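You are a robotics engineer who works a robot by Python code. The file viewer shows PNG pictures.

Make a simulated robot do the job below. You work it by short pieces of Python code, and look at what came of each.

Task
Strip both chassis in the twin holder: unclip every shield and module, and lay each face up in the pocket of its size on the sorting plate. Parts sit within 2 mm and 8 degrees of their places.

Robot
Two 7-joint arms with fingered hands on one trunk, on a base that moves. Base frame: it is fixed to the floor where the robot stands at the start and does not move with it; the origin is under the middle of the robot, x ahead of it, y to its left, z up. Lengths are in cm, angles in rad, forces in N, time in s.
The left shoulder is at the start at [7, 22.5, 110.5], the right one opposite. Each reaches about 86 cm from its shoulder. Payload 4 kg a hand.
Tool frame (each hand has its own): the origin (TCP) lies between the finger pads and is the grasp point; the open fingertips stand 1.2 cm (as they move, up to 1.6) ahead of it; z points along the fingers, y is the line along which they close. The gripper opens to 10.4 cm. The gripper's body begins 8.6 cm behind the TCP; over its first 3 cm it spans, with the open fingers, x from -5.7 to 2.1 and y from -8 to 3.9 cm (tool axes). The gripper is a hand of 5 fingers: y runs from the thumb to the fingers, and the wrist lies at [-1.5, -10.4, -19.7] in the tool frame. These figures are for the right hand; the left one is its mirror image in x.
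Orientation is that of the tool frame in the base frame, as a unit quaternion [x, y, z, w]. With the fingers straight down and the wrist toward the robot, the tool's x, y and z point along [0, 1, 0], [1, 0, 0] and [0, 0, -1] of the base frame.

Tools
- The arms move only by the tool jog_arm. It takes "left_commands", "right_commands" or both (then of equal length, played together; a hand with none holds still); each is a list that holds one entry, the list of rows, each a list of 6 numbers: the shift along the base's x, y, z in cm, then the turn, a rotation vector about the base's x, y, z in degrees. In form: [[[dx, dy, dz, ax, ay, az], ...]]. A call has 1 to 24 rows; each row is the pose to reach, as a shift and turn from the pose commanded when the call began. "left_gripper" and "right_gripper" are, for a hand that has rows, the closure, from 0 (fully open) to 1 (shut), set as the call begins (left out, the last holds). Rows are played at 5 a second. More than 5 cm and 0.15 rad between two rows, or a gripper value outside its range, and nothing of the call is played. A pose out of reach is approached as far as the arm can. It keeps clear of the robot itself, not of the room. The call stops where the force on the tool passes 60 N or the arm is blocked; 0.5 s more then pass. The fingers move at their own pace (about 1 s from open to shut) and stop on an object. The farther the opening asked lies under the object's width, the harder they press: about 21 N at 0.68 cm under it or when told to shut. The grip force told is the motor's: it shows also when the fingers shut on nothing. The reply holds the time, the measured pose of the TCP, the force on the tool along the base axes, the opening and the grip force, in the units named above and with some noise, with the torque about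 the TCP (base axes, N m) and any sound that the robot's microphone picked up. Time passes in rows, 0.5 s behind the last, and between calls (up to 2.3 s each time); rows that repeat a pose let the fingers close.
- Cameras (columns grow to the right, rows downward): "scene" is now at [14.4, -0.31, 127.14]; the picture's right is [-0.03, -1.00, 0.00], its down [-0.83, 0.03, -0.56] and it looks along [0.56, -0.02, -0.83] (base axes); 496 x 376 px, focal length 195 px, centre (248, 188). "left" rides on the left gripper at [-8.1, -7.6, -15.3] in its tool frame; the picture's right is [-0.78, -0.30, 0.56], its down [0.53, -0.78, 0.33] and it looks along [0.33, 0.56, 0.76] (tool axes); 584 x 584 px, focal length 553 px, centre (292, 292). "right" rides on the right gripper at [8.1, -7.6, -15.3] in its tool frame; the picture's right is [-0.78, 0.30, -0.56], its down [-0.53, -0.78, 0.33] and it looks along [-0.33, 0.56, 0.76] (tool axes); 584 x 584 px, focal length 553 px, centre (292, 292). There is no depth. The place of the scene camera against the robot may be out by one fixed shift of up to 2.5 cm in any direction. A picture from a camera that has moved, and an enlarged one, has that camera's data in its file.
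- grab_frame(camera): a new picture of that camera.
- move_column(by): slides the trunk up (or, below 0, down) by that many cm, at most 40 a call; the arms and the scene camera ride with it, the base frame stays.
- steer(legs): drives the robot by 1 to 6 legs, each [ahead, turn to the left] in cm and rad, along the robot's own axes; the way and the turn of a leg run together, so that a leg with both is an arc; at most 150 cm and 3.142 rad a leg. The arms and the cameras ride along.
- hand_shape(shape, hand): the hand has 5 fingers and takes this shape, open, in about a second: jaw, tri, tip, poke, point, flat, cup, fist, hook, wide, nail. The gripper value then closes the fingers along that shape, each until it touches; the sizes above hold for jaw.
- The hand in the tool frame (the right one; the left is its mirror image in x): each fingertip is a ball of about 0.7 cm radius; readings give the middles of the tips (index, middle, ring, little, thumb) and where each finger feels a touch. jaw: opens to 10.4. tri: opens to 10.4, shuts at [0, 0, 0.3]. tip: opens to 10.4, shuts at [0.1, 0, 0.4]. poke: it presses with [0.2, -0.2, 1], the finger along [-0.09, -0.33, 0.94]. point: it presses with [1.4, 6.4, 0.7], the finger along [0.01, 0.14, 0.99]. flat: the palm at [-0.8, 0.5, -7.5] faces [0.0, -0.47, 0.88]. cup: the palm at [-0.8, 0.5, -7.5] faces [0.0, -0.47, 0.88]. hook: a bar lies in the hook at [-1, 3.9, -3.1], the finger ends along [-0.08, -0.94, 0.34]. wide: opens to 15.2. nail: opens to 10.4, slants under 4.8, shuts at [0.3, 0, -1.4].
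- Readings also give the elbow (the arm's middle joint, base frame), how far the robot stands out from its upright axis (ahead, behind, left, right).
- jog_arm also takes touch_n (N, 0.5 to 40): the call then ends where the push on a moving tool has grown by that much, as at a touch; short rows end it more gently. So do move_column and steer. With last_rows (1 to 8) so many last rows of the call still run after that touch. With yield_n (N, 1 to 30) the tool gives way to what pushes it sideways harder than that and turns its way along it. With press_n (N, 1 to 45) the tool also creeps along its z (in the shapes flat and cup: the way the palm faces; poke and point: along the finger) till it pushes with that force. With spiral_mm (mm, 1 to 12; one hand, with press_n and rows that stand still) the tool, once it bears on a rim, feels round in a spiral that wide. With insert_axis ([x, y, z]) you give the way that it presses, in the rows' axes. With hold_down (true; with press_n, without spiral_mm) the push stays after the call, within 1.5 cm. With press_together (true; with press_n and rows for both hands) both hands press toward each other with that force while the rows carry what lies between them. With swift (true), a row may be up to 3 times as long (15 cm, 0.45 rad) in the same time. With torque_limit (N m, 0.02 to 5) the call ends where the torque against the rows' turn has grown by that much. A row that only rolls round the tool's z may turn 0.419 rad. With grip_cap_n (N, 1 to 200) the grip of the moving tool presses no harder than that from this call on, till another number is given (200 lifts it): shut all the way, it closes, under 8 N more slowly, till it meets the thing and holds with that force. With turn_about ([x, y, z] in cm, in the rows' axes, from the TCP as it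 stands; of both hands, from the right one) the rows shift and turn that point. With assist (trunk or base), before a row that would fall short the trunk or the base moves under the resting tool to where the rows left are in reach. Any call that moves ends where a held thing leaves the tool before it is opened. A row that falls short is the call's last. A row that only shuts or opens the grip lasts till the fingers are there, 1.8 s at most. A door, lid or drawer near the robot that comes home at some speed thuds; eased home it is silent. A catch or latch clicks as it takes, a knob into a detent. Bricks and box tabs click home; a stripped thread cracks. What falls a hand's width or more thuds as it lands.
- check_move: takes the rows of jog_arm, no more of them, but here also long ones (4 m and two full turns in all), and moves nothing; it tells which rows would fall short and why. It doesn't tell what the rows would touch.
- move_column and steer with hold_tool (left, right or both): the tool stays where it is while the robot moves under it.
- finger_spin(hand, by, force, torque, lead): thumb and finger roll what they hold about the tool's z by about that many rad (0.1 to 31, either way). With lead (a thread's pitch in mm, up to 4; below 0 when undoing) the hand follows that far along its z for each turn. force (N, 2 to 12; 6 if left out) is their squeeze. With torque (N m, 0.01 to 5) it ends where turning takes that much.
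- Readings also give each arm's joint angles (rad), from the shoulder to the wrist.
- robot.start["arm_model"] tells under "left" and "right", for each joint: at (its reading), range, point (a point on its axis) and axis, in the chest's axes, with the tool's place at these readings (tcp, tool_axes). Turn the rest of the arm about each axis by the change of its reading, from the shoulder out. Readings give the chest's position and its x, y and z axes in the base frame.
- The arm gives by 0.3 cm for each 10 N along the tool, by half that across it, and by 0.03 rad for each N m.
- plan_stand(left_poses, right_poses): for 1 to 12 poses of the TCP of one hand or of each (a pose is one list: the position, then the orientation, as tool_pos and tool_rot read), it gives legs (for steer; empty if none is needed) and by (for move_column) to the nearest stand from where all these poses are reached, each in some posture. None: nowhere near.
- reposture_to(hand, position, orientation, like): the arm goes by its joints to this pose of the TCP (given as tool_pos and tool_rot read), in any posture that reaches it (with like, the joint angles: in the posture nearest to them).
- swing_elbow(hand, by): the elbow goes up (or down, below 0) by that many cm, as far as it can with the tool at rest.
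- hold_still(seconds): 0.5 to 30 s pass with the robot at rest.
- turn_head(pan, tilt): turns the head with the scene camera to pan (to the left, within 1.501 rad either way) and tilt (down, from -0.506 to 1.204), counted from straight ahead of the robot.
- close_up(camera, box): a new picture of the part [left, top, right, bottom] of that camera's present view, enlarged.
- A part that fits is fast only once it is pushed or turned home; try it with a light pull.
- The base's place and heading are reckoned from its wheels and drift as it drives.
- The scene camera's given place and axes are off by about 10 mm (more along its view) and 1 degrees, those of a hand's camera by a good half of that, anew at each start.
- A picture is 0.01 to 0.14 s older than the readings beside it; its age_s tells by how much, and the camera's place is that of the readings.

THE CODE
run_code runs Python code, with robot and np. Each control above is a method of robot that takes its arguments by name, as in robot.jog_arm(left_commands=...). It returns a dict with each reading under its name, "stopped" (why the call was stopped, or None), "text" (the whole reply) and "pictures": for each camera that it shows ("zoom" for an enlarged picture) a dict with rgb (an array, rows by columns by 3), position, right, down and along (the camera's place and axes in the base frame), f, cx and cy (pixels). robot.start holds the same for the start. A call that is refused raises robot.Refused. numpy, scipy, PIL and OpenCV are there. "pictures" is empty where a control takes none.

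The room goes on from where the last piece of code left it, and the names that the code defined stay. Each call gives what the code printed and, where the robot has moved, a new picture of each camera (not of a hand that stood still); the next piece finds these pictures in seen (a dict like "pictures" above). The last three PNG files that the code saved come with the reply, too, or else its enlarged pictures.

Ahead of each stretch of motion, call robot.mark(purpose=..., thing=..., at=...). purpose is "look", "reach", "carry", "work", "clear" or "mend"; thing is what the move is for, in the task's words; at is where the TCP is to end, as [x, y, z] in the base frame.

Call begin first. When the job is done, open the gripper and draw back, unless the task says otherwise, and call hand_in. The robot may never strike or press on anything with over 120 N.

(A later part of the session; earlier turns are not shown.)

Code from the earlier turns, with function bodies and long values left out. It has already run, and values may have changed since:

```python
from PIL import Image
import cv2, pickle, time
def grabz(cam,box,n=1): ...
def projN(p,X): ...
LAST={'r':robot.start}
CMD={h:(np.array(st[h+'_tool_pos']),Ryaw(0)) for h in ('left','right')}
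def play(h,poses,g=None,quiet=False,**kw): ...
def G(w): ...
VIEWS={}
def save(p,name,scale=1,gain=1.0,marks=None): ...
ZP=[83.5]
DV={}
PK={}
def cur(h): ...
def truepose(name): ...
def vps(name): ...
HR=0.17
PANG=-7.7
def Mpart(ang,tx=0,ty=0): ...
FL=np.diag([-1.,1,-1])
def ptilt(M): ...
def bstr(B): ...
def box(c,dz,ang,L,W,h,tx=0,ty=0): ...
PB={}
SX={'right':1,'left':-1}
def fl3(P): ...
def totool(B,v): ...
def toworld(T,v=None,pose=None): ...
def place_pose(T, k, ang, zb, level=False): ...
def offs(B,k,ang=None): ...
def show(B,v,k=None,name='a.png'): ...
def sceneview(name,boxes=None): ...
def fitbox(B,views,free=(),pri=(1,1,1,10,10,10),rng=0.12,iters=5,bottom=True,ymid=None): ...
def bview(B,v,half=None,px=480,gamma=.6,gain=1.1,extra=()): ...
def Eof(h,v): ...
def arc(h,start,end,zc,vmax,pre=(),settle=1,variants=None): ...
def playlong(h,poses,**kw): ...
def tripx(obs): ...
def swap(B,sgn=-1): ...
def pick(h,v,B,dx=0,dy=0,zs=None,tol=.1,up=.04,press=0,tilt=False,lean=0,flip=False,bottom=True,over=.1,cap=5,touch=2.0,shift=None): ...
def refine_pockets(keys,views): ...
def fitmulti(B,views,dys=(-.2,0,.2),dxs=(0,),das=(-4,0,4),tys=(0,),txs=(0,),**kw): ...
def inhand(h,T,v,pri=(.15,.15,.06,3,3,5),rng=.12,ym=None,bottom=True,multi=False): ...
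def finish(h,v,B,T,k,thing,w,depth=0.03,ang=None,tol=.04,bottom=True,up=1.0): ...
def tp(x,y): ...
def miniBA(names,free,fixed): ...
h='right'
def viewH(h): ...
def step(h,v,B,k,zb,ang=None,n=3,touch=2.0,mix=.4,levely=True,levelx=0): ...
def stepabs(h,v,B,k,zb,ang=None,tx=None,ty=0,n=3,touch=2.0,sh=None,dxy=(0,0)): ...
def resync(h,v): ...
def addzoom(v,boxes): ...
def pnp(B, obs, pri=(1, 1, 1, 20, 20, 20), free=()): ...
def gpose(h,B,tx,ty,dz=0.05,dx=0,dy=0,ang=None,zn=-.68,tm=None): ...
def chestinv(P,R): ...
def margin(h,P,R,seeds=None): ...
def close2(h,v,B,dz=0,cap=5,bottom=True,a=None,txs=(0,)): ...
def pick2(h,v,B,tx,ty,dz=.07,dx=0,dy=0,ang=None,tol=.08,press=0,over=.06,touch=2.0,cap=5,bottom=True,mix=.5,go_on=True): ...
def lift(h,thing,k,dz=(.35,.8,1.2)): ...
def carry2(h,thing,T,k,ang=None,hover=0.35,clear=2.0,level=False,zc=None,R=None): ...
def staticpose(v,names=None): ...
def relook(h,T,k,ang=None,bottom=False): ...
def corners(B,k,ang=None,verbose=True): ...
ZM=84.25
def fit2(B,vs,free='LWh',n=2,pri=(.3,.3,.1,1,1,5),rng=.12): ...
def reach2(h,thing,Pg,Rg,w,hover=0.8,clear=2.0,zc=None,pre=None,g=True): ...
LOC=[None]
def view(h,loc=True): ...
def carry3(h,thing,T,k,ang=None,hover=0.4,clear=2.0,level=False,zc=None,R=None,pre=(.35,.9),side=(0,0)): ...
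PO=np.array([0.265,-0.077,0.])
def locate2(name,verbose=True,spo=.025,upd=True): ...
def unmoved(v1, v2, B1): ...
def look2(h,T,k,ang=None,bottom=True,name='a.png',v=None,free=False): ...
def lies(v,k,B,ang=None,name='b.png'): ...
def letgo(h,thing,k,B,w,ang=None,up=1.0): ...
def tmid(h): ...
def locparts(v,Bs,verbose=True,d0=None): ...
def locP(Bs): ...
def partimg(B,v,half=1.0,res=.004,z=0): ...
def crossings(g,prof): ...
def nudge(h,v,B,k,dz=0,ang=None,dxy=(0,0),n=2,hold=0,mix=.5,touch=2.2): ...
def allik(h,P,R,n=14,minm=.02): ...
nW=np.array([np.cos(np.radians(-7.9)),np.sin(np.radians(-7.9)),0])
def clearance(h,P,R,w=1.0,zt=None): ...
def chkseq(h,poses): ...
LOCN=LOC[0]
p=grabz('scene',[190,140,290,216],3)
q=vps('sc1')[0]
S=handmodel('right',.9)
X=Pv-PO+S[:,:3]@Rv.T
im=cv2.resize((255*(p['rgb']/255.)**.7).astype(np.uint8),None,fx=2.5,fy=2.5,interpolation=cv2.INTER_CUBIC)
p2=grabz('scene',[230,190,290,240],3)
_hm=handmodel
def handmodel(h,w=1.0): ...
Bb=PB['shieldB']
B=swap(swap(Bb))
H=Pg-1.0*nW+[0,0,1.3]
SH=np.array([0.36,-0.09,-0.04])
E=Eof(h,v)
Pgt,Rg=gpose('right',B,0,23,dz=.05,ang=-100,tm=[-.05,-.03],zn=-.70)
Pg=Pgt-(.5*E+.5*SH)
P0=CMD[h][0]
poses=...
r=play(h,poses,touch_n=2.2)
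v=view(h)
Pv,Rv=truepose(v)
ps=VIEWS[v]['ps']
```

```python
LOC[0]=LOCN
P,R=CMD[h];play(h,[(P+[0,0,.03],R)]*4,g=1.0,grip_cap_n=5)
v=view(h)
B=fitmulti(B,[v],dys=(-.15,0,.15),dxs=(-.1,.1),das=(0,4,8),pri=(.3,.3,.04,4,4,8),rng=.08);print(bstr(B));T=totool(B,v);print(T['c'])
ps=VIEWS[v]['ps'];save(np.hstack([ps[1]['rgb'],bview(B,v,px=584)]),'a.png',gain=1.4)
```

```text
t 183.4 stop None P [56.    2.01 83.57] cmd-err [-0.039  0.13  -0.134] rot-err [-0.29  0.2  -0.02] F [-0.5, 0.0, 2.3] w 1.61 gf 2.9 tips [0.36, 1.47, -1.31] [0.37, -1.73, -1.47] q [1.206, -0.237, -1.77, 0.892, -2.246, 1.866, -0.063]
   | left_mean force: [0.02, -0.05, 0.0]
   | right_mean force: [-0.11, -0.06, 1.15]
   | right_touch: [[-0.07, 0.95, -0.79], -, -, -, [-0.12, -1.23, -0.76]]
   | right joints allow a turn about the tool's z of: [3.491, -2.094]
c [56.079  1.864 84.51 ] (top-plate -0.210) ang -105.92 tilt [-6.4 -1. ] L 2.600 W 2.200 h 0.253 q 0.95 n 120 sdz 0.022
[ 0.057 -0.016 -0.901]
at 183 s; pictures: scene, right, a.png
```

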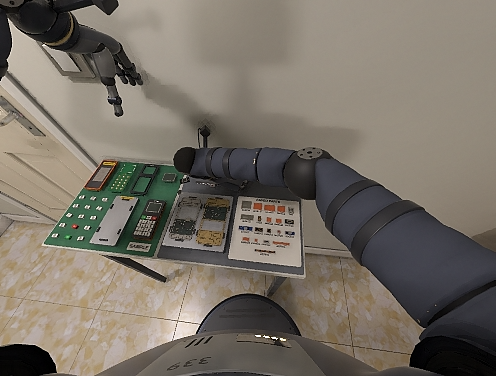

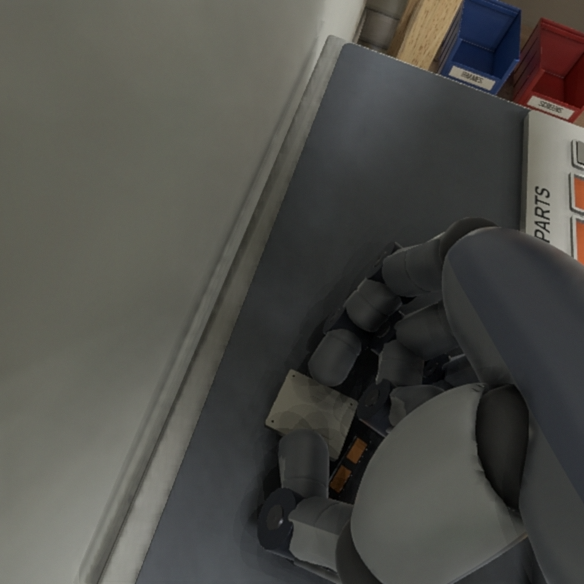

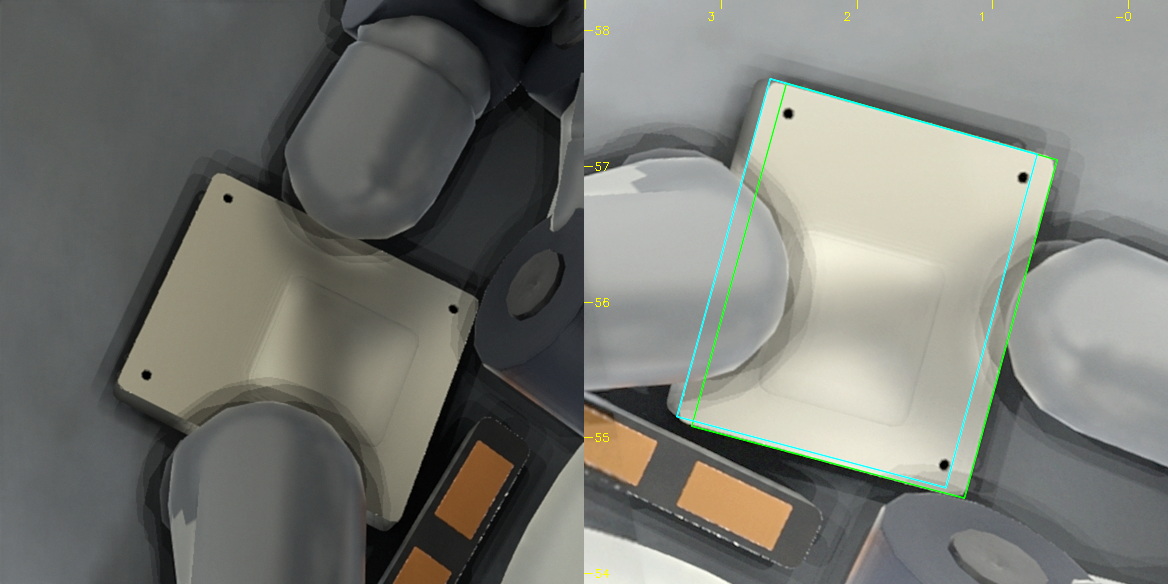

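```python
B=dict(B,M=Mpart(-105.1),c=np.array([56.09,1.95,84.498]));B=fitbox(B,[v],pri=(.3,.3,.02,.5,.5,4),rng=.05);print(bstr(B));T=totool(B,v);print(T['c'])
LOC[0]=locate2
refine_pockets(['shieldB','speakerL','shieldC'],['v%d'%i for i in range(64,110)])
Rl=Mpart(PANG+5,0,14)@FL
Pt,Rt=place_pose(dict(T,Rlean=Rl),'shieldB',PANG,ZP[0]+HR+.55);print(margin(h,Pt-SH,Rt),ptilt(Rt@T['M']))
print(chkseq(h,[(CMD[h][0]+[-1,0,2],CMD[h][1]),(Pt-SH+[0,0,1.5],Rt),(Pt-SH,Rt)]))
r=carry3(h,'shield by the wall',T,'shieldB',hover=.6,R=Rl,side=(-.2,.03),clear=2.4,pre=(.3,.8,1.4))
v=view(h);B,T=inhand(h,T,v,multi=True,pri=(.15,.15,.05,3,5,5));offs(B,'shieldB');corners(B,'shieldB');show(B,v,'shieldB')
```

```text
c [56.089  1.93  84.5  ] (top-plate -0.220) ang -105.29 tilt [0.1 0.1] L 2.600 W 2.200 h 0.253 q 0.98 n 85 sdz 0.019
[ 0.052 -0.082 -0.892]
shieldB   14 shift [-0.003 -0.006] sd [0.003 0.004] [-7.726  2.675  2.281]
speakerL  14 shift [-0.    -0.001] sd [0.006 0.002] [-7.711  3.384  1.983]
shieldC   11 shift [-0.008  0.001] sd [0.005 0.001] [-7.728  2.37   1.989]
(np.float64(0.1), array([ 1.46,  0.53, -2.13,  2.12, -2.77,  1.15, -0.96])) [ 0.6 -8.7]
every row is in reach
t 187.8 stop None P [44.4  -4.3  84.88] cmd-err [-0.017  0.01  -0.021] rot-err [-0.02 -0.02 -0.09] F [-0.4, -0.4, -0.3] w 1.59 gf 2.7 tips [0.36, 1.47, -1.31] [0.37, -1.73, -1.47] q [1.508, 0.492, -2.189, 2.117, -2.763, 1.134, -0.897]
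   | right_touch: [[-0.15, 1.0, -0.7], -, -, -, [-0.09, -1.18, -0.64]]
   | right joints allow a turn about the tool's z of: [5.061, -0.175]
v113 n 8 0 med 0.0006 P [44.735 -4.393 84.817] yaw -2.45 vs cmd [ 0.318 -0.083 -0.085] [-0.   -0.01 -0.01] dv [ 0.316 -0.102 -0.019] po [ 0.265 -0.077]
held: c [44.627 -4.54  85.682] (top-plate 0.962) ang -6.44 tilt [  0.1 -12.6] L 2.600 W 2.200 h 0.253 q 0.99 n 123 sdz 0.021
   in tool: top [ 0.063 -0.102 -0.876] bottom z -0.650 tips mid [ 0.365 -0.13  -1.39 ]
   off pocket [-0.065  0.006] turn 1.26 bottom over rim 0.546
   corners (-1+1) 0.050 0.133 z0.263 | (-1-1) 0.098 -0.053 z0.260 | (+1+1) 0.093 0.078 z0.831 | (+1-1) 0.045 0.003 z0.828 worst -0.053
at 188 s; pictures: scene, right, a.png
```

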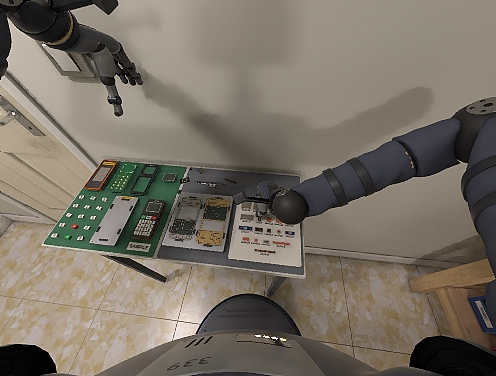

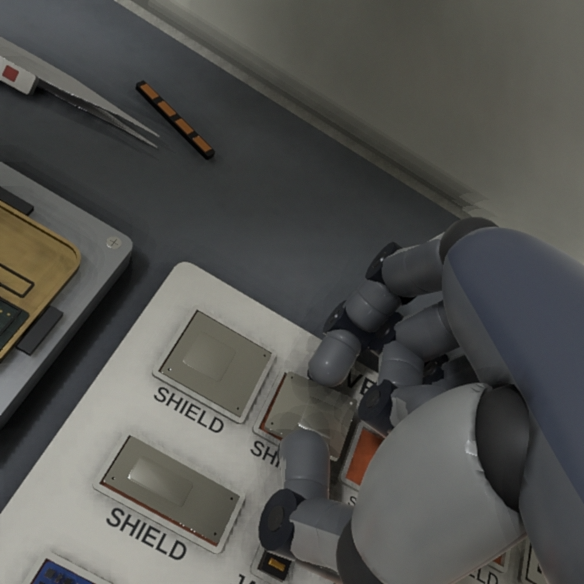

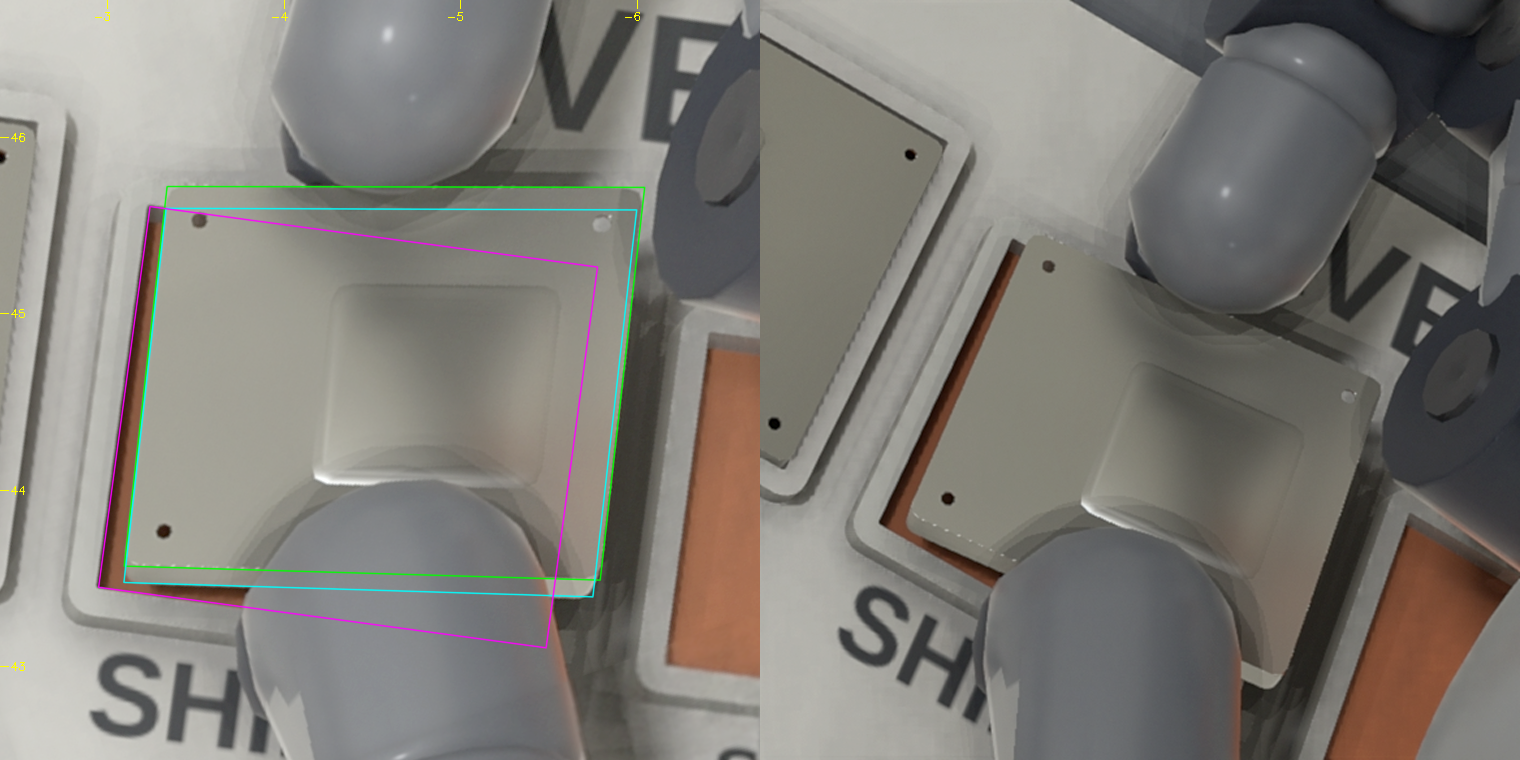

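```python
SH=np.array([0.32,-0.06,-0.05]);addzoom(v,[[110,60,240,190]])
r=nudge(h,v,B,'shieldB',dz=-.19,dxy=(0,.02),hold=1)
v0=v;B0=B;v,B,T,w=look2(h,T,'shieldB');print(unmoved(v0,v,B0))
```

```text
off pocket [-0.065  0.006] turn 1.26 bottom over rim 0.546
t 188.6 stop None P [44.39 -4.19 84.54] cmd-err [-0.095  0.121 -0.171] rot-err [0.06 0.02 0.2 ] F [-0.7, 0.5, 0.2] w 1.59 gf 3.0 tips [0.36, 1.47, -1.31] [0.37, -1.73, -1.47] q [1.499, 0.483, -2.183, 2.112, -2.763, 1.152, -0.885]
   | right_touch: [[-0.18, 1.07, -0.63], -, -, -, [-0.03, -1.24, -0.72]]
   | right joints allow a turn about the tool's z of: [5.061, -0.175]
v114 n 7 0 med 0.0012 P [44.753 -4.295 84.631] yaw -3.51 vs cmd [ 0.268  0.015 -0.08 ] [-0.02  0.01  0.2 ] dv [ 0.164 -0.123 -0.014] po [ 0.244 -0.114]
c [44.643 -4.442 85.496] (top-plate 0.776) ang -7.48 tilt [  0.1 -12.6] L 2.600 W 2.200 h 0.253 q 1.00 n 119 sdz 0.005
   off pocket [-0.05   0.104] turn 0.22 bottom over rim 0.360
   corners (-1+1) -0.030 0.108 z0.077 | (-1-1) -0.021 -0.028 z0.075 | (+1+1) 0.172 0.099 z0.645 | (+1-1) 0.164 -0.019 z0.642 worst -0.030
   in tool [ 0.061 -0.102 -0.876]
[(0, 0, 1.0), (0, 9, 0.55), (0, 0, 1.0), (0, 0, 1.0)]
at 189 s; pictures: scene, a.png
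```

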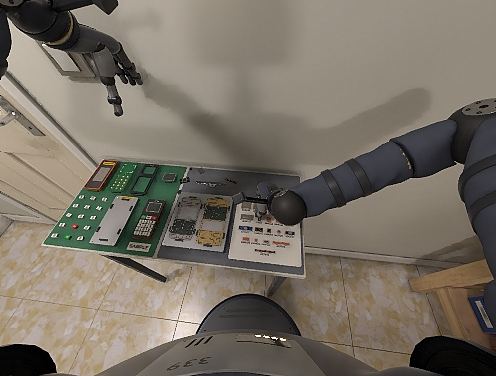

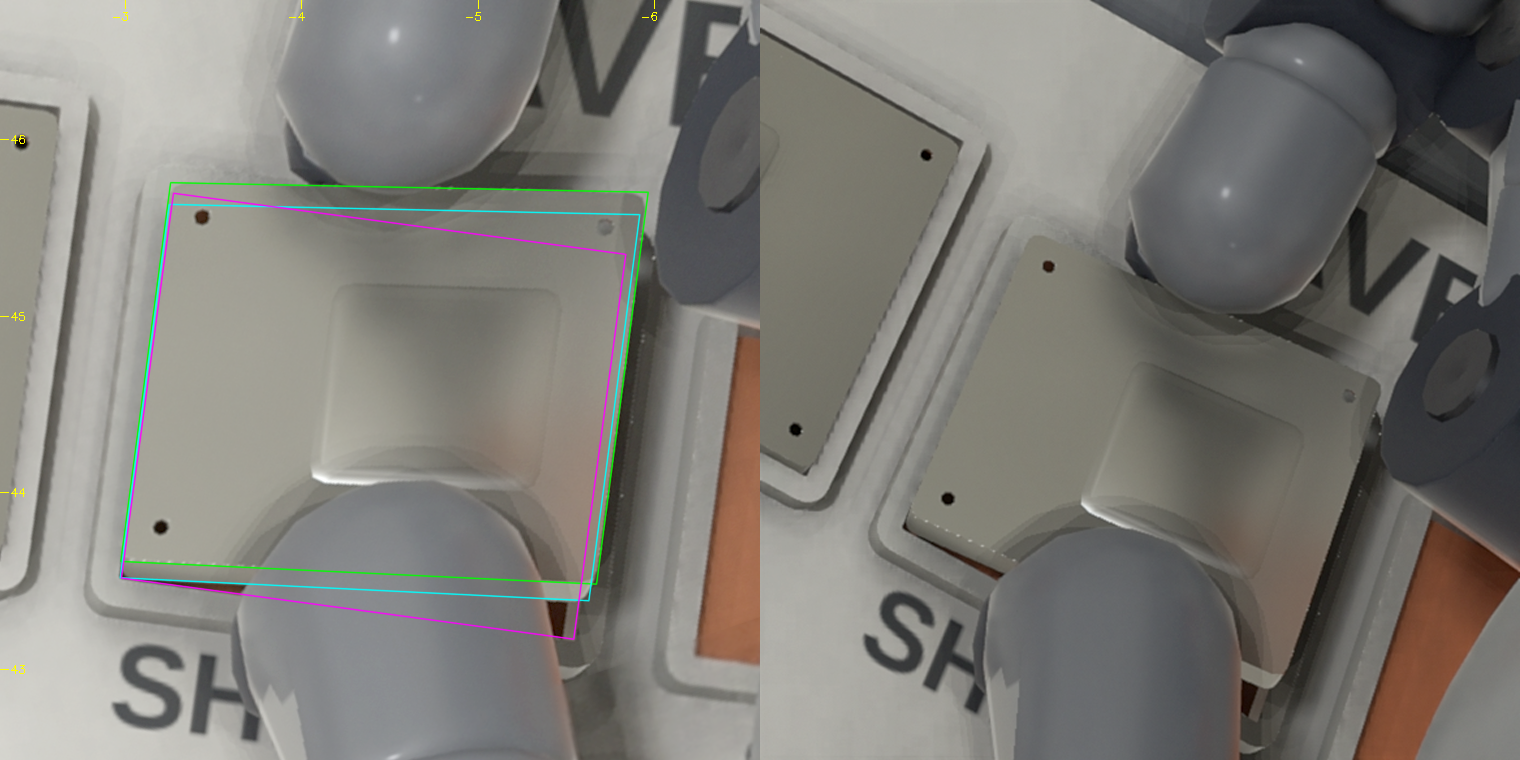

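```python
r=nudge(h,v,B,'shieldB',dz=-.2,dxy=(0,.0),n=3)
v0=v;B0=B;v,B,T,w=look2(h,T,'shieldB');um=unmoved(v0,v,B0);print(um)
if max(abs(u[0])+abs(u[1]) for u in um if u[2]>.9)>2: v,B,T,w=look2(h,T,'shieldB',v=v,free=True,bottom=False)
```

```text
off pocket [-0.05   0.104] turn 0.22 bottom over rim 0.360
t 189.5 stop None P [44.42 -4.24 84.39] cmd-err [-0.089  0.137 -0.121] rot-err [0.06 0.02 0.2 ] F [0.0, -0.6, 0.4] w 1.59 gf 3.1 tips [0.36, 1.47, -1.31] [0.37, -1.73, -1.47] q [1.496, 0.485, -2.185, 2.108, -2.765, 1.148, -0.885]
   | right_touch: [[-0.15, 0.98, -0.64], -, -, -, [-0.1, -1.18, -0.67]]
   | right joints allow a turn about the tool's z of: [5.061, -0.175]
v115 n 7 0 med 0.0011 P [44.782 -4.386 84.502] yaw -3.53 vs cmd [ 0.273 -0.009 -0.009] [-0.03  0.04  0.18] dv [ 0.233 -0.151  0.061] po [ 0.244 -0.113]
c [44.672 -4.53  85.368] (top-plate 0.648) ang -7.52 tilt [  0.  -12.7] L 2.600 W 2.200 h 0.253 q 1.00 n 121 sdz 0.005
   off pocket [-0.02   0.016] turn 0.18 bottom over rim 0.231
   corners (-1+1) 0.055 0.066 z-0.053 | (-1-1) 0.062 0.014 z-0.054 | (+1+1) 0.088 0.059 z0.517 | (+1-1) 0.081 0.021 z0.515 worst 0.014
   in tool [ 0.063 -0.102 -0.876]
[(0, 0, 1.0), (0, 0, 0.93), (0, 0, 1.0), (0, 0, 1.0)]
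at 190 s; pictures: scene, a.png
```

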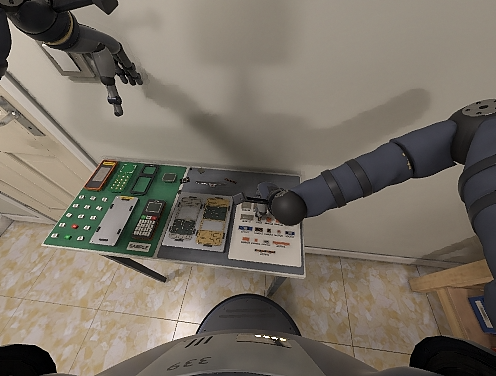

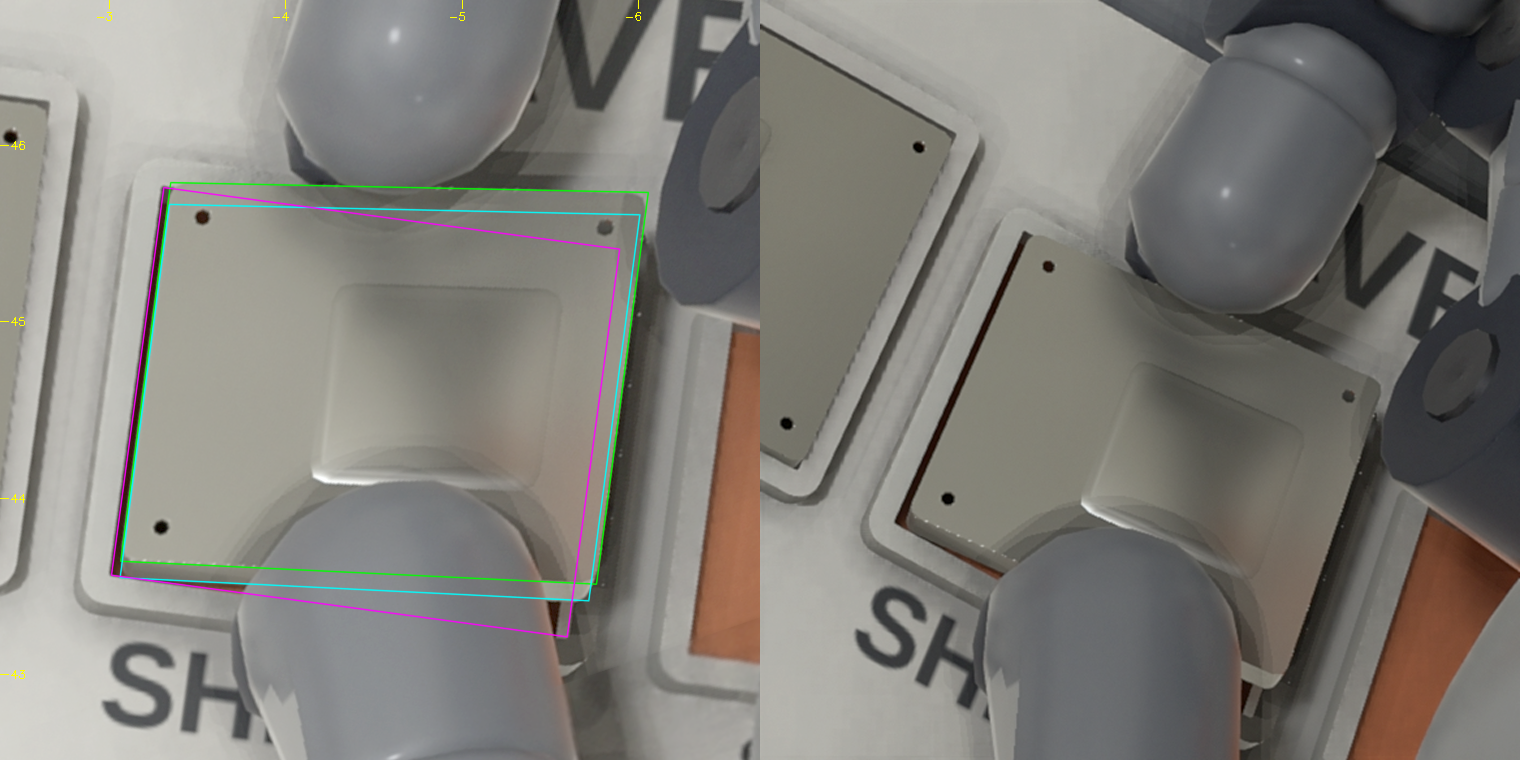

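```python
r=nudge(h,v,B,'shieldB',dz=-.17,dxy=(0,.005),n=2,touch=2.5)
v=view(h)
B=fitmulti(toworld(T,v),[v],dys=(0,),dxs=(-.03,.03),das=(-1,1),tys=(0,3,6),pri=(.08,.08,.02,2,5,3),rng=.04,bottom=False);print(bstr(B));offs(B,'shieldB');w=corners(B,'shieldB');T=totool(B,v);show(B,v,'shieldB')
if w>0.005 and B['q']>.85: v=letgo(h,'shield by the wall','shieldB',B,2.2)
```

```text
off pocket [-0.02   0.016] turn 0.18 bottom over rim 0.231
t 190.3 stop None P [44.37 -4.21 84.25] cmd-err [-0.136  0.153 -0.091] rot-err [0.06 0.02 0.2 ] F [0.6, -1.0, 0.1] w 1.59 gf 3.8 tips [0.36, 1.47, -1.31] [0.37, -1.73, -1.47] q [1.492, 0.483, -2.185, 2.105, -2.768, 1.147, -0.883]
   | right_touch: [[-0.08, 0.94, -0.66], -, -, -, [-0.11, -1.15, -0.76]]
   | right joints allow a turn about the tool's z of: [5.061, -0.175]
v116 n 7 0 med 0.0010 P [44.81  -4.368 84.344] yaw -3.53 vs cmd [ 0.304 -0.006  0.003] [-0.08  0.05  0.17] dv [ 0.295 -0.058 -0.021] po [ 0.265 -0.077]
c [44.707 -4.537 85.205] (top-plate 0.485) ang -7.44 tilt [-0.2 -8.5] L 2.600 W 2.200 h 0.253 q 1.00 n 77 sdz 0.020
   off pocket [0.015 0.027] turn 0.26 bottom over rim 0.065
   corners (-1+1) 0.020 0.035 z-0.132 | (-1-1) 0.030 0.045 z-0.123 | (+1+1) 0.088 0.022 z0.253 | (+1-1) 0.078 0.058 z0.262 worst 0.022
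t 192.2 stop None P [44.58 -4.25 85.14] cmd-err [ 0.074  0.113 -0.201] rot-err [0.14 0.1  0.21] F [-0.9, 0.2, -0.3] w 2.27 gf 0.1 tips [0.24, 1.85, -1.37] [0.27, -2.03, -1.49] q [1.511, 0.492, -2.176, 2.122, -2.747, 1.152, -0.892]
   | right joints allow a turn about the tool's z of: [5.061, -0.175]
v117 n 8 0 med 0.0008 P [44.84  -4.403 85.23 ] yaw -3.52 vs cmd [ 0.334 -0.04  -0.112] [-0.03 -0.01  0.19] dv [ 0.248 -0.236  0.021] po [ 0.265 -0.077]
   0.98 n 122 c [44.694 -4.604 84.987] (top-plate 0.267) ang -8.24 tilt [-0.7 -1.5] L 2.600 W 2.200
   0.99 n 122 c [44.667 -4.583 85.06 ] (top-plate 0.340) ang -8.08 tilt [-1.4 -1. ] L 2.600 W 2.200
   0.98 n 121 c [44.648 -4.58  85.061] (top-plate 0.341) ang -7.86 tilt [ 0.7 -0.7] L 2.600 W 2.200
   0.98 n 121 c [44.649 -4.579 85.063] (top-plate 0.343) ang -7.90 tilt [ 0.4 -1. ] L 2.600 W 2.200
   0.98 n 122 c [44.662 -4.581 85.068] (top-plate 0.348) ang -8.02 tilt [-1.  -0.7] L 2.600 W 2.200
lies: c [44.694 -4.604 84.987] (top-plate 0.267) ang -8.24 tilt [-0.7 -1.5] L 2.600 W 2.200 h 0.253 q 0.98 n 122 sdz 0.018
   corners (-1+1) 0.059 0.022 z-0.204 | (-1-1) 0.039 0.058 z-0.177 | (+1+1) 0.022 0.046 z-0.134 | (+1-1) 0.042 0.034 z-0.108 worst 0.052
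at 192 s; pictures: scene, right, a.png, b.png
```

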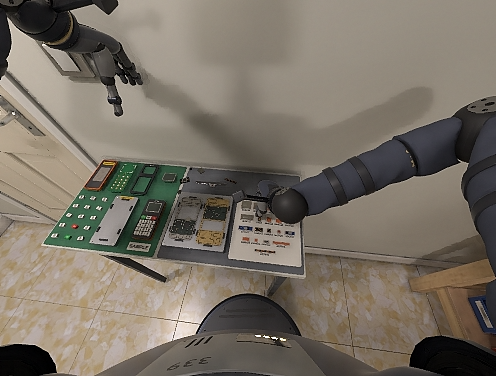

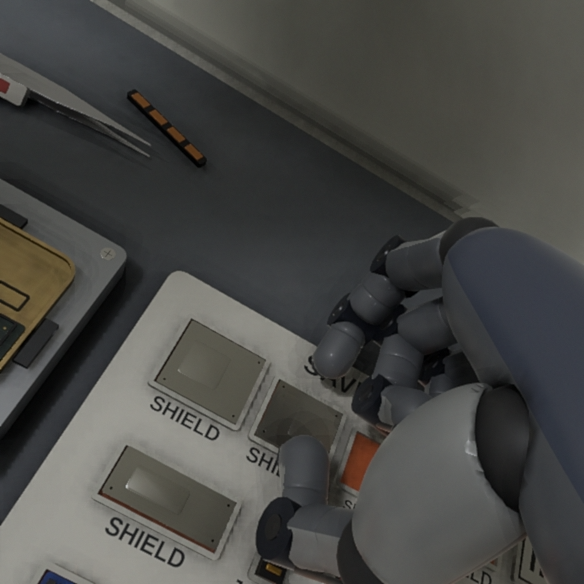

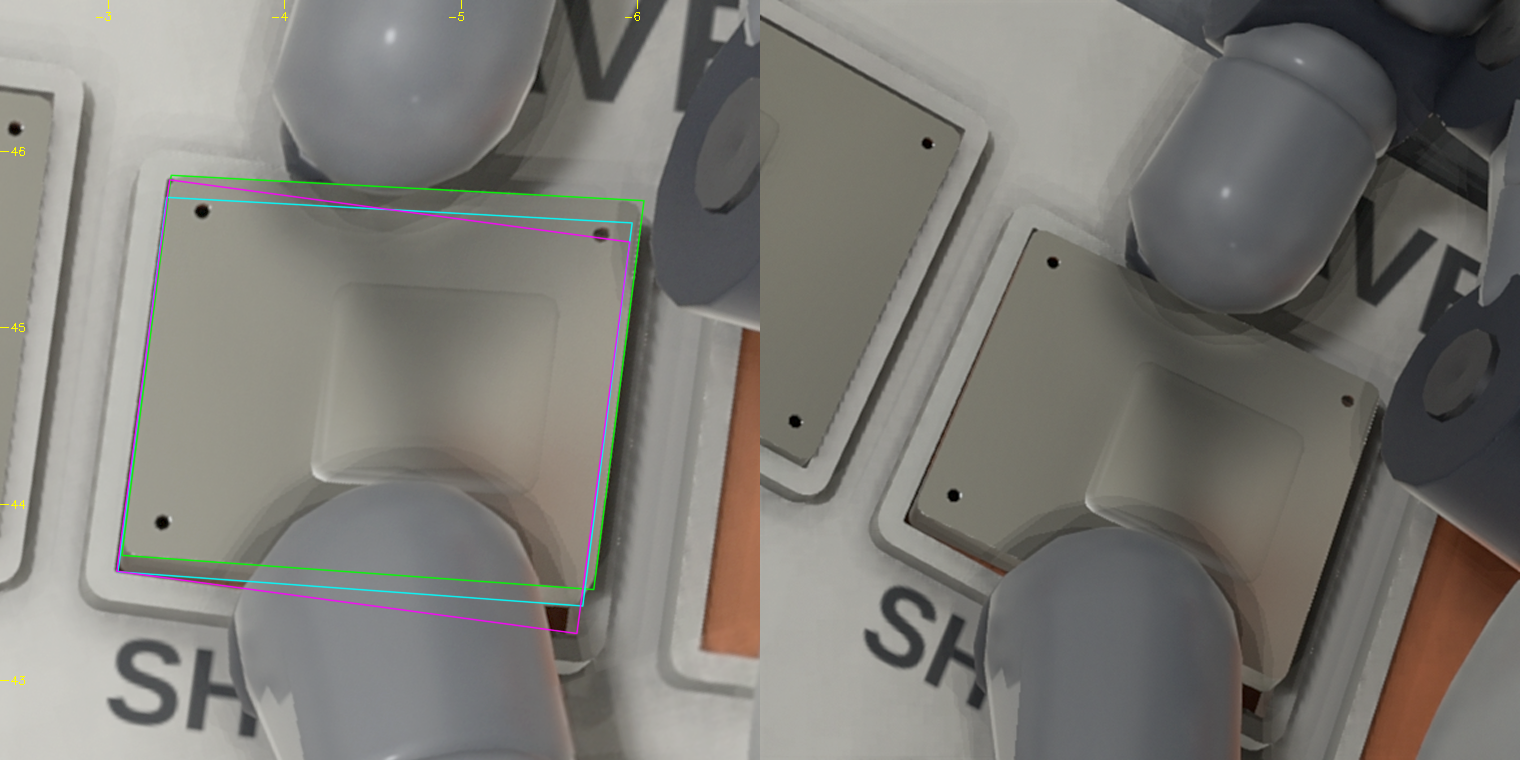

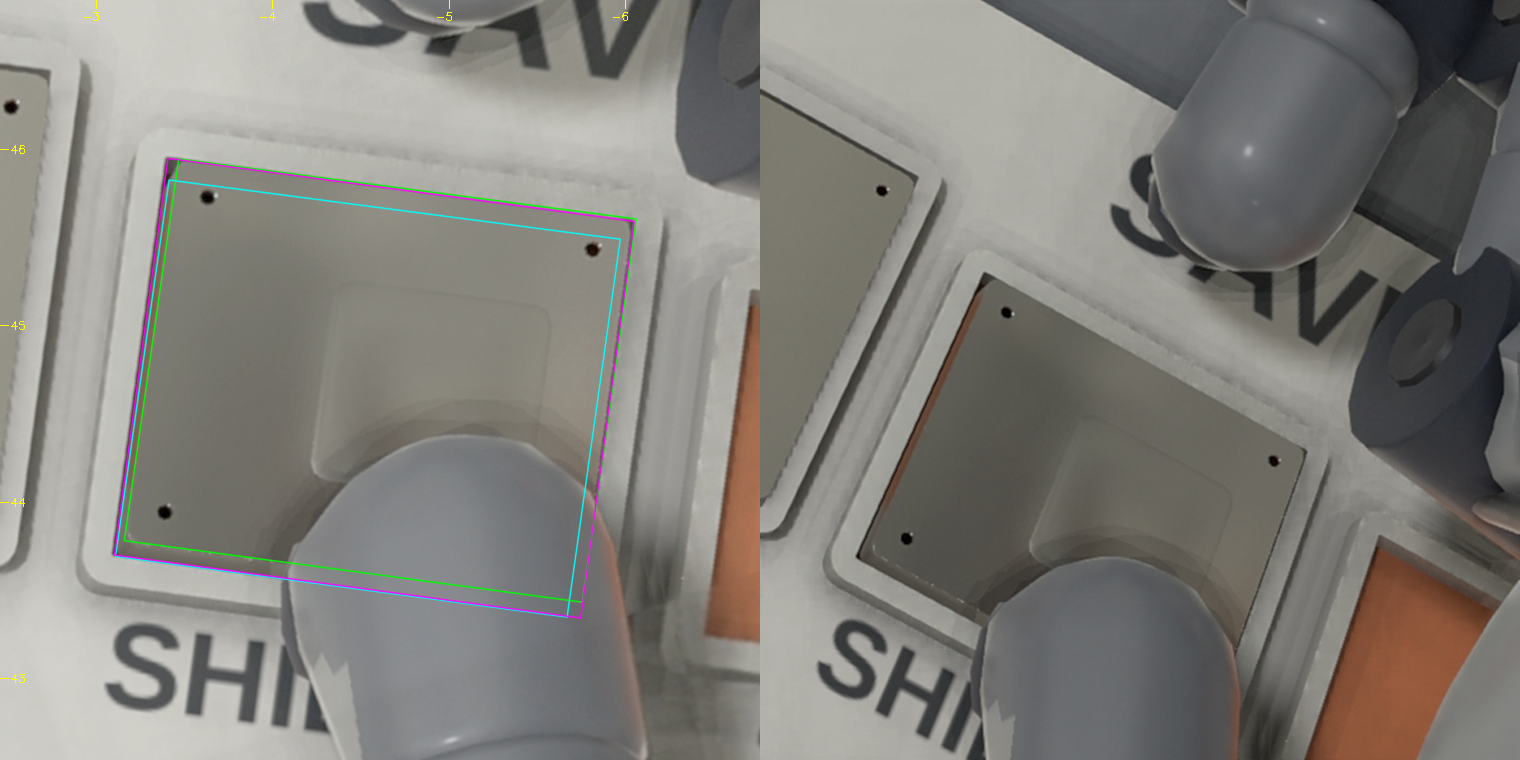

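```python
addzoom(v,[[110,70,230,190]])
A0=box((55.19,4.35),ZM+.33-ZP[0],-24.8,4.6,.5,.35);A0['feat']=[(x,0,.8,.33,.005) for x in (-1.65,-.55,.55,1.65)];A0['featvec']=[1,.3,-1];A0['nobox']=True
A1=fitbox(A0,['v89','v94','v96','v113','v117'],pri=(.2,.2,.1,.5,.5,3),rng=.12);A1=fitbox(A1,['v89','v94','v96','v113','v117'],pri=(.2,.2,.1,.5,.5,3),rng=.05);print(bstr(A1))
g,im=partimg(A1,'v94',half=2.4,res=.006,z=.005);gr=im.astype(float)@[1,.3,-1]
print(crossings(g,gr[np.abs(g[::-1])<.08].mean(0)),crossings(g,gr[::-1][:,np.abs(g-.55)<.2].mean(1)))
A2=fitbox(dict(A1,nobox=False),['v94','v113','v117'],pri=(.01,.01,.01,.1,.1,.2),rng=.06,free='LWh');print(bstr(A2))
print(tripx([('v74',(53.95,4.36),ZM+.3),('v89',(53.86,4.37),ZM+.3),('v94',(53.62,4.41),ZM+.3)]))
save(np.hstack([bview(A2,vv,px=560) for vv in ('v94','v113','v117')]),'a.png')
```

```text
c [55.248  4.389 84.533] (top-plate -0.187) ang -25.49 tilt [5.7 0. ] L 4.600 W 0.500 h 0.350 q 0.71 n 760 sdz 0.004
[-2.035 -1.257 -0.933 -0.157  0.167  0.942  1.271  2.043] [-0.174  0.173]
c [55.243  4.391 84.523] (top-plate -0.197) ang -25.48 tilt [5.7 0.1] L 4.569 W 0.461 h 0.333 q 0.83 n 1184 sdz 0.004
(array([53.457,  4.462, 84.965]), [np.float64(0.005937081809465672), np.float64(0.024866427062816075), np.float64(0.02552028244564898)])
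at 192 s; pictures: a.png
```

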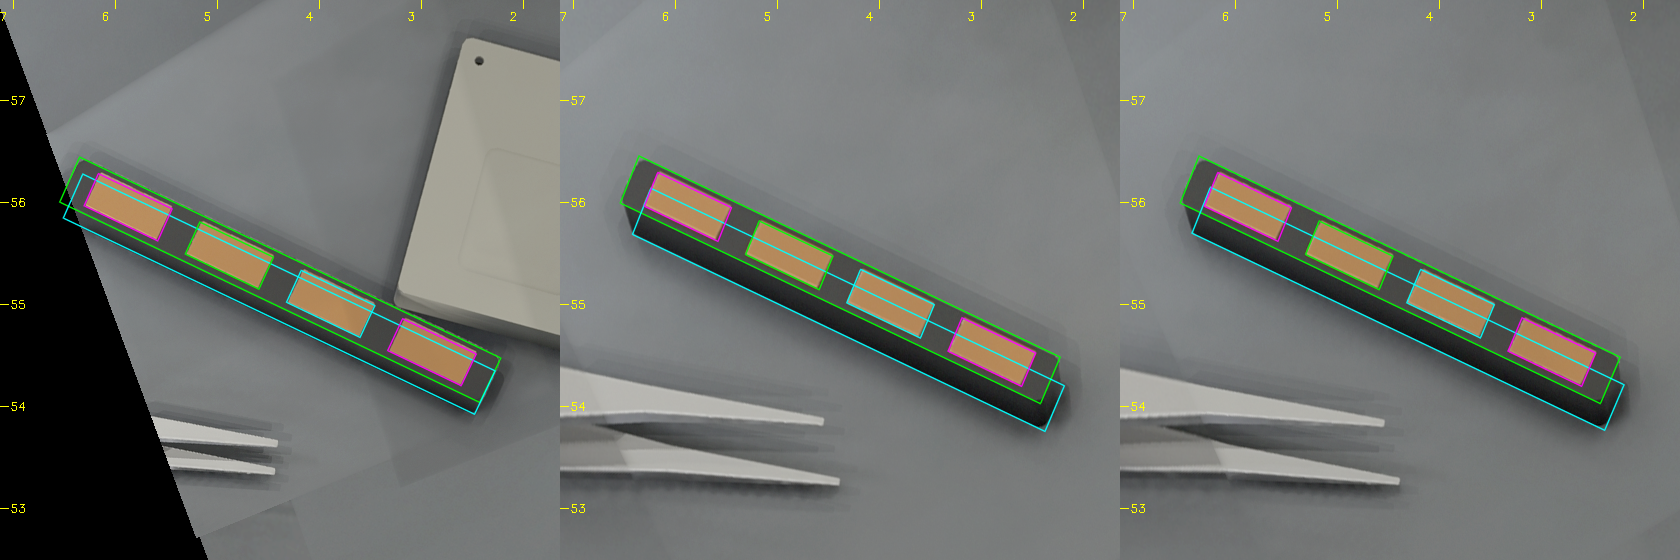

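```python
A0=dict(A1,M=Mpart(-25.5),h=.3);A0['feat']=[(x,0,.775,.347,.005) for x in (-1.65,-.55,.55,1.65)]
A=fitbox(A0,['v94','v96','v113','v117'],pri=(.2,.2,.1,.05,.1,3),rng=.05);print(bstr(A));PB['aerialS']=A
refine_pockets(['aerialS','camS','motor','shieldE','shieldF'],['v%d'%i for i in range(20,118)])
TWZ=np.array([53.457,4.462,84.965])
for dx,yaw,lean in ((1.6,-14,6),(1.6,-14,0),(1.7,-16,3)):
    Pg,Rg=gpose('right',A,0,lean,dz=.05,dx=dx,ang=yaw,tm=[-.05,-.04],zn=-.70)
    S=handmodel('right',.9);X=Pg+S[:,:3]@Rg.T;a,b=X[15],X[16];t=np.clip((TWZ-a)@(b-a)/((b-a)@(b-a)),0,1)
    Ap=dict(A,c=np.r_[PK['aerialS'][0],ZP[0]+HR+.3],M=Mpart(PANG));out=[]
    for lp in (0,lean):
        Pp,Rp=gpose('right',Ap,0,lp,dz=.05,dx=dx,ang=PANG,tm=[-.05,-.04],zn=-.70)
        out.append((margin(h,Pp-SH,Rp),chkseq(h,[(CMD[h][0]+[0,0,1],CMD[h][1]),(Pg-SH+[0,0,1],Rg),(Pg-SH,Rg),(Pg-SH+[0,0,2],Rg),(Pp-SH+[0,0,2],Rp),(Pp-SH,Rp)])))
    print(dx,yaw,lean,'thumb to tweezer tip %.2f'%(np.linalg.norm(a+t*(b-a)-TWZ)-.78),clearance(h,Pg,Rg,.9),out)
```

```text
c [55.242  4.386 84.535] (top-plate -0.185) ang -25.46 tilt [0.  0.1] L 4.600 W 0.500 h 0.300 q 0.89 n 576 sdz 0.005
aerialS   3 shift [-0.002  0.   ] sd [0.011 0.002] [-7.706  4.68   0.574]
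camS      7 shift [0.007 0.014] sd [0.041 0.02 ] [-7.383  0.877  0.859]
motor     8 shift [0.    0.001] sd [0.034 0.013] [-7.698  1.872  0.886]
shieldE   31 shift [-0.004  0.001] sd [0.007 0.004] [-7.731  1.377  1.379]
shieldF   20 shift [-0.     0.003] sd [0.009 0.007] [-7.71   1.675  1.279]
1.6 -14 6 thumb to tweezer tip 0.23 (np.float64(1.27), 2, np.float64(1.47), 4) [((np.float64(0.07), array([ 1.46,  0.44, -2.36,  2.45, -2.77,  1.64, -0.71])), 'every row is in reach'), ((np.float64(0.0), array([ 1.58,  0.38, -2.53,  2.47, -2.86,  1.51, -0.5 ])), 'every row is in reach')]
1.6 -14 0 thumb to tweezer tip 0.14 (np.float64(1.24), 2, np.float64(1.63), 4) [((np.float64(0.07), array([ 1.46,  0.44, -2.36,  2.45, -2.77,  1.64, -0.71])), 'every row is in reach'), ((np.float64(0.07), array([ 1.46,  0.44, -2.36,  2.45, -2.77,  1.64, -0.71])), 'every row is in reach')]
1.7 -16 3 thumb to tweezer tip 0.23 (np.float64(1.32), 2, np.float64(1.55), 4) [((np.float64(0.07), array([ 1.46,  0.44, -2.37,  2.45, -2.78,  1.64, -0.72])), 'every row is in reach'), ((np.float64(0.02), array([ 1.46,  0.49, -2.38,  2.46, -2.85,  1.6 , -0.71])), 'every row is in reach')]
at 192 s; pictures: scene
```

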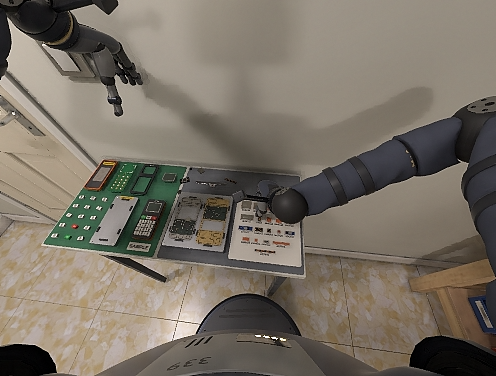

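```python
B=dict(A);GA=dict(tx=0,ty=3,dz=.06,dx=1.68,ang=-16)
Pg,Rg=gpose('right',A,tm=[-.05,-.04],zn=-.70,**GA)
r=reach2(h,'short aerial',Pg-SH,Rg,.85,hover=1.1,clear=2.4)
LOC[0]=locP([A]);v=view(h);print(tmid(h),LAST['r']['right_fingertips'])
ps=VIEWS[v]['ps'];save(np.hstack([ps[2]['rgb'],bview(A,v,px=584)]),'a.png',gain=1.4)
```

```text
t 193.9 stop None P [54.19  3.04 84.68] cmd-err [-0.072  0.038 -0.066] rot-err [ 0.03  0.01 -0.1 ] F [-0.8, 0.5, 0.7] w 0.9 gf 0.1 tips [0.47, 1.24, -1.35] [0.25, -1.19, -1.51] q [1.497, 0.089, -2.053, 1.564, -2.321, 1.276, -1.065]
   | right joints allow a turn about the tool's z of: [1.571, -1.745]
v118 P [54.531  2.852 84.747] vs cmd [ 0.269 -0.15   0.001] dv [ 0.354 -0.07  -0.044] [(0.82, array([-0.   ,  0.001,  0.   ]))]
[0.11  0.025] [[0.47, 1.24, -1.35], [-0.86, -0.35, -4.72], [-2.52, -0.74, -5.64], [-3.61, -0.81, -6.21], [0.25, -1.19, -1.51]]
at 194 s; pictures: scene, right, a.png
```

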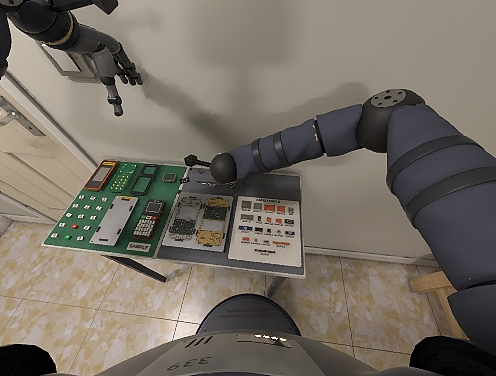

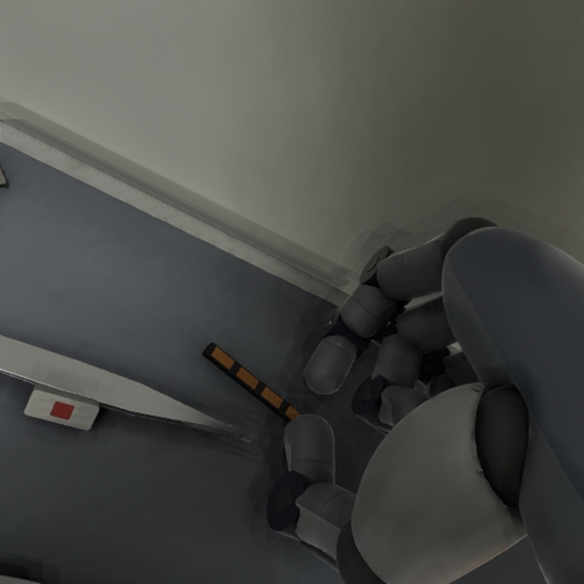

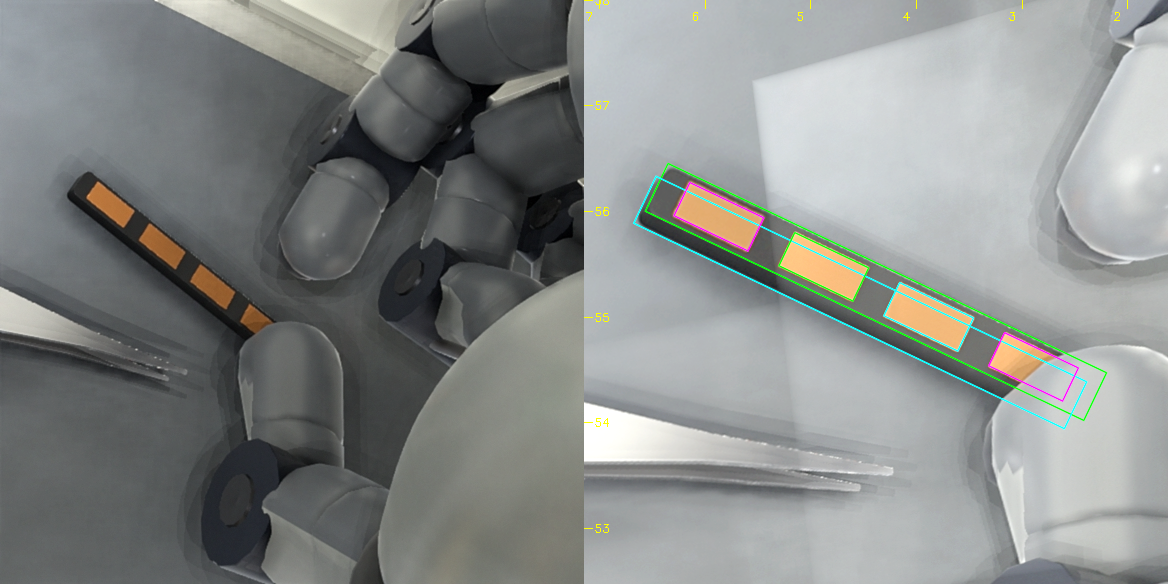

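```python
addzoom(v,[[0,340,130,470],[0,140,100,240]]);save(np.hstack([p['rgb'] for p in VIEWS[v]['ps'][-2:]]),'b.png',gain=1.5,scale=1.4)
def down(h,v,Pgt,Rg,over=.03,touch=2.2,mix=.5):
    Pg=Pgt-(mix*Eof(h,v)+(1-mix)*SH);P0=CMD[h][0];D=P0[2]-Pg[2]+over;lat=np.linalg.norm((Pg-P0)[:2])
    n=max(4,int(np.ceil(D/.24)));fr=np.sin(np.linspace(0,np.pi/2,n+1)[1:]);poses=[]
    if lat>.4: poses=[(np.r_[P0[:2]+(Pg-P0)[:2]*f,P0[2]-z],Rg) for f,z in ((.45,.08),(.85,.25))];fr=fr[fr*D>.45]
    poses+=[(np.r_[Pg[:2],P0[2]-D*f],Rg) for f in fr]
    r=play(h,poses,touch_n=touch)
    if r['stopped']:CMD[h]=(np.r_[Pg[:2],cur(h)[0][2]+.04],Rg)
    v=view(h);Pv,Rv=truepose(v);print('vs goal',Pv-Pgt);return v,r
Pgt,Rg=gpose('right',A,tm=[-.02,-.02],zn=-.69,**GA)
v,r=down(h,v,Pgt,Rg);print(totool(A,v)['c'])
ps=VIEWS[v]['ps'];save(np.hstack([ps[2]['rgb'],bview(A,v,px=584)]),'a.png',gain=1.4)
```

```text
t 195.2 stop None P [54.22  3.17 83.52] cmd-err [-0.04   0.147 -0.079] rot-err [ 0.03  0.01 -0.1 ] F [-0.5, 0.7, 0.5] w 0.9 gf 0.1 tips [0.47, 1.24, -1.35] [0.25, -1.19, -1.51] q [1.475, 0.079, -2.065, 1.538, -2.339, 1.26, -1.058]
   | right joints allow a turn about the tool's z of: [1.571, -1.745]
v119 P [54.624  2.998 83.519] vs cmd [ 0.364 -0.025 -0.079] dv [ 0.254 -0.131  0.042] [(0.9, array([-0., -0.,  0.]))]
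vs goal [ 0.069  0.08  -0.085]
[ 1.554  0.21  -0.938]
at 195 s; pictures: scene, right, b.png, a.png
```

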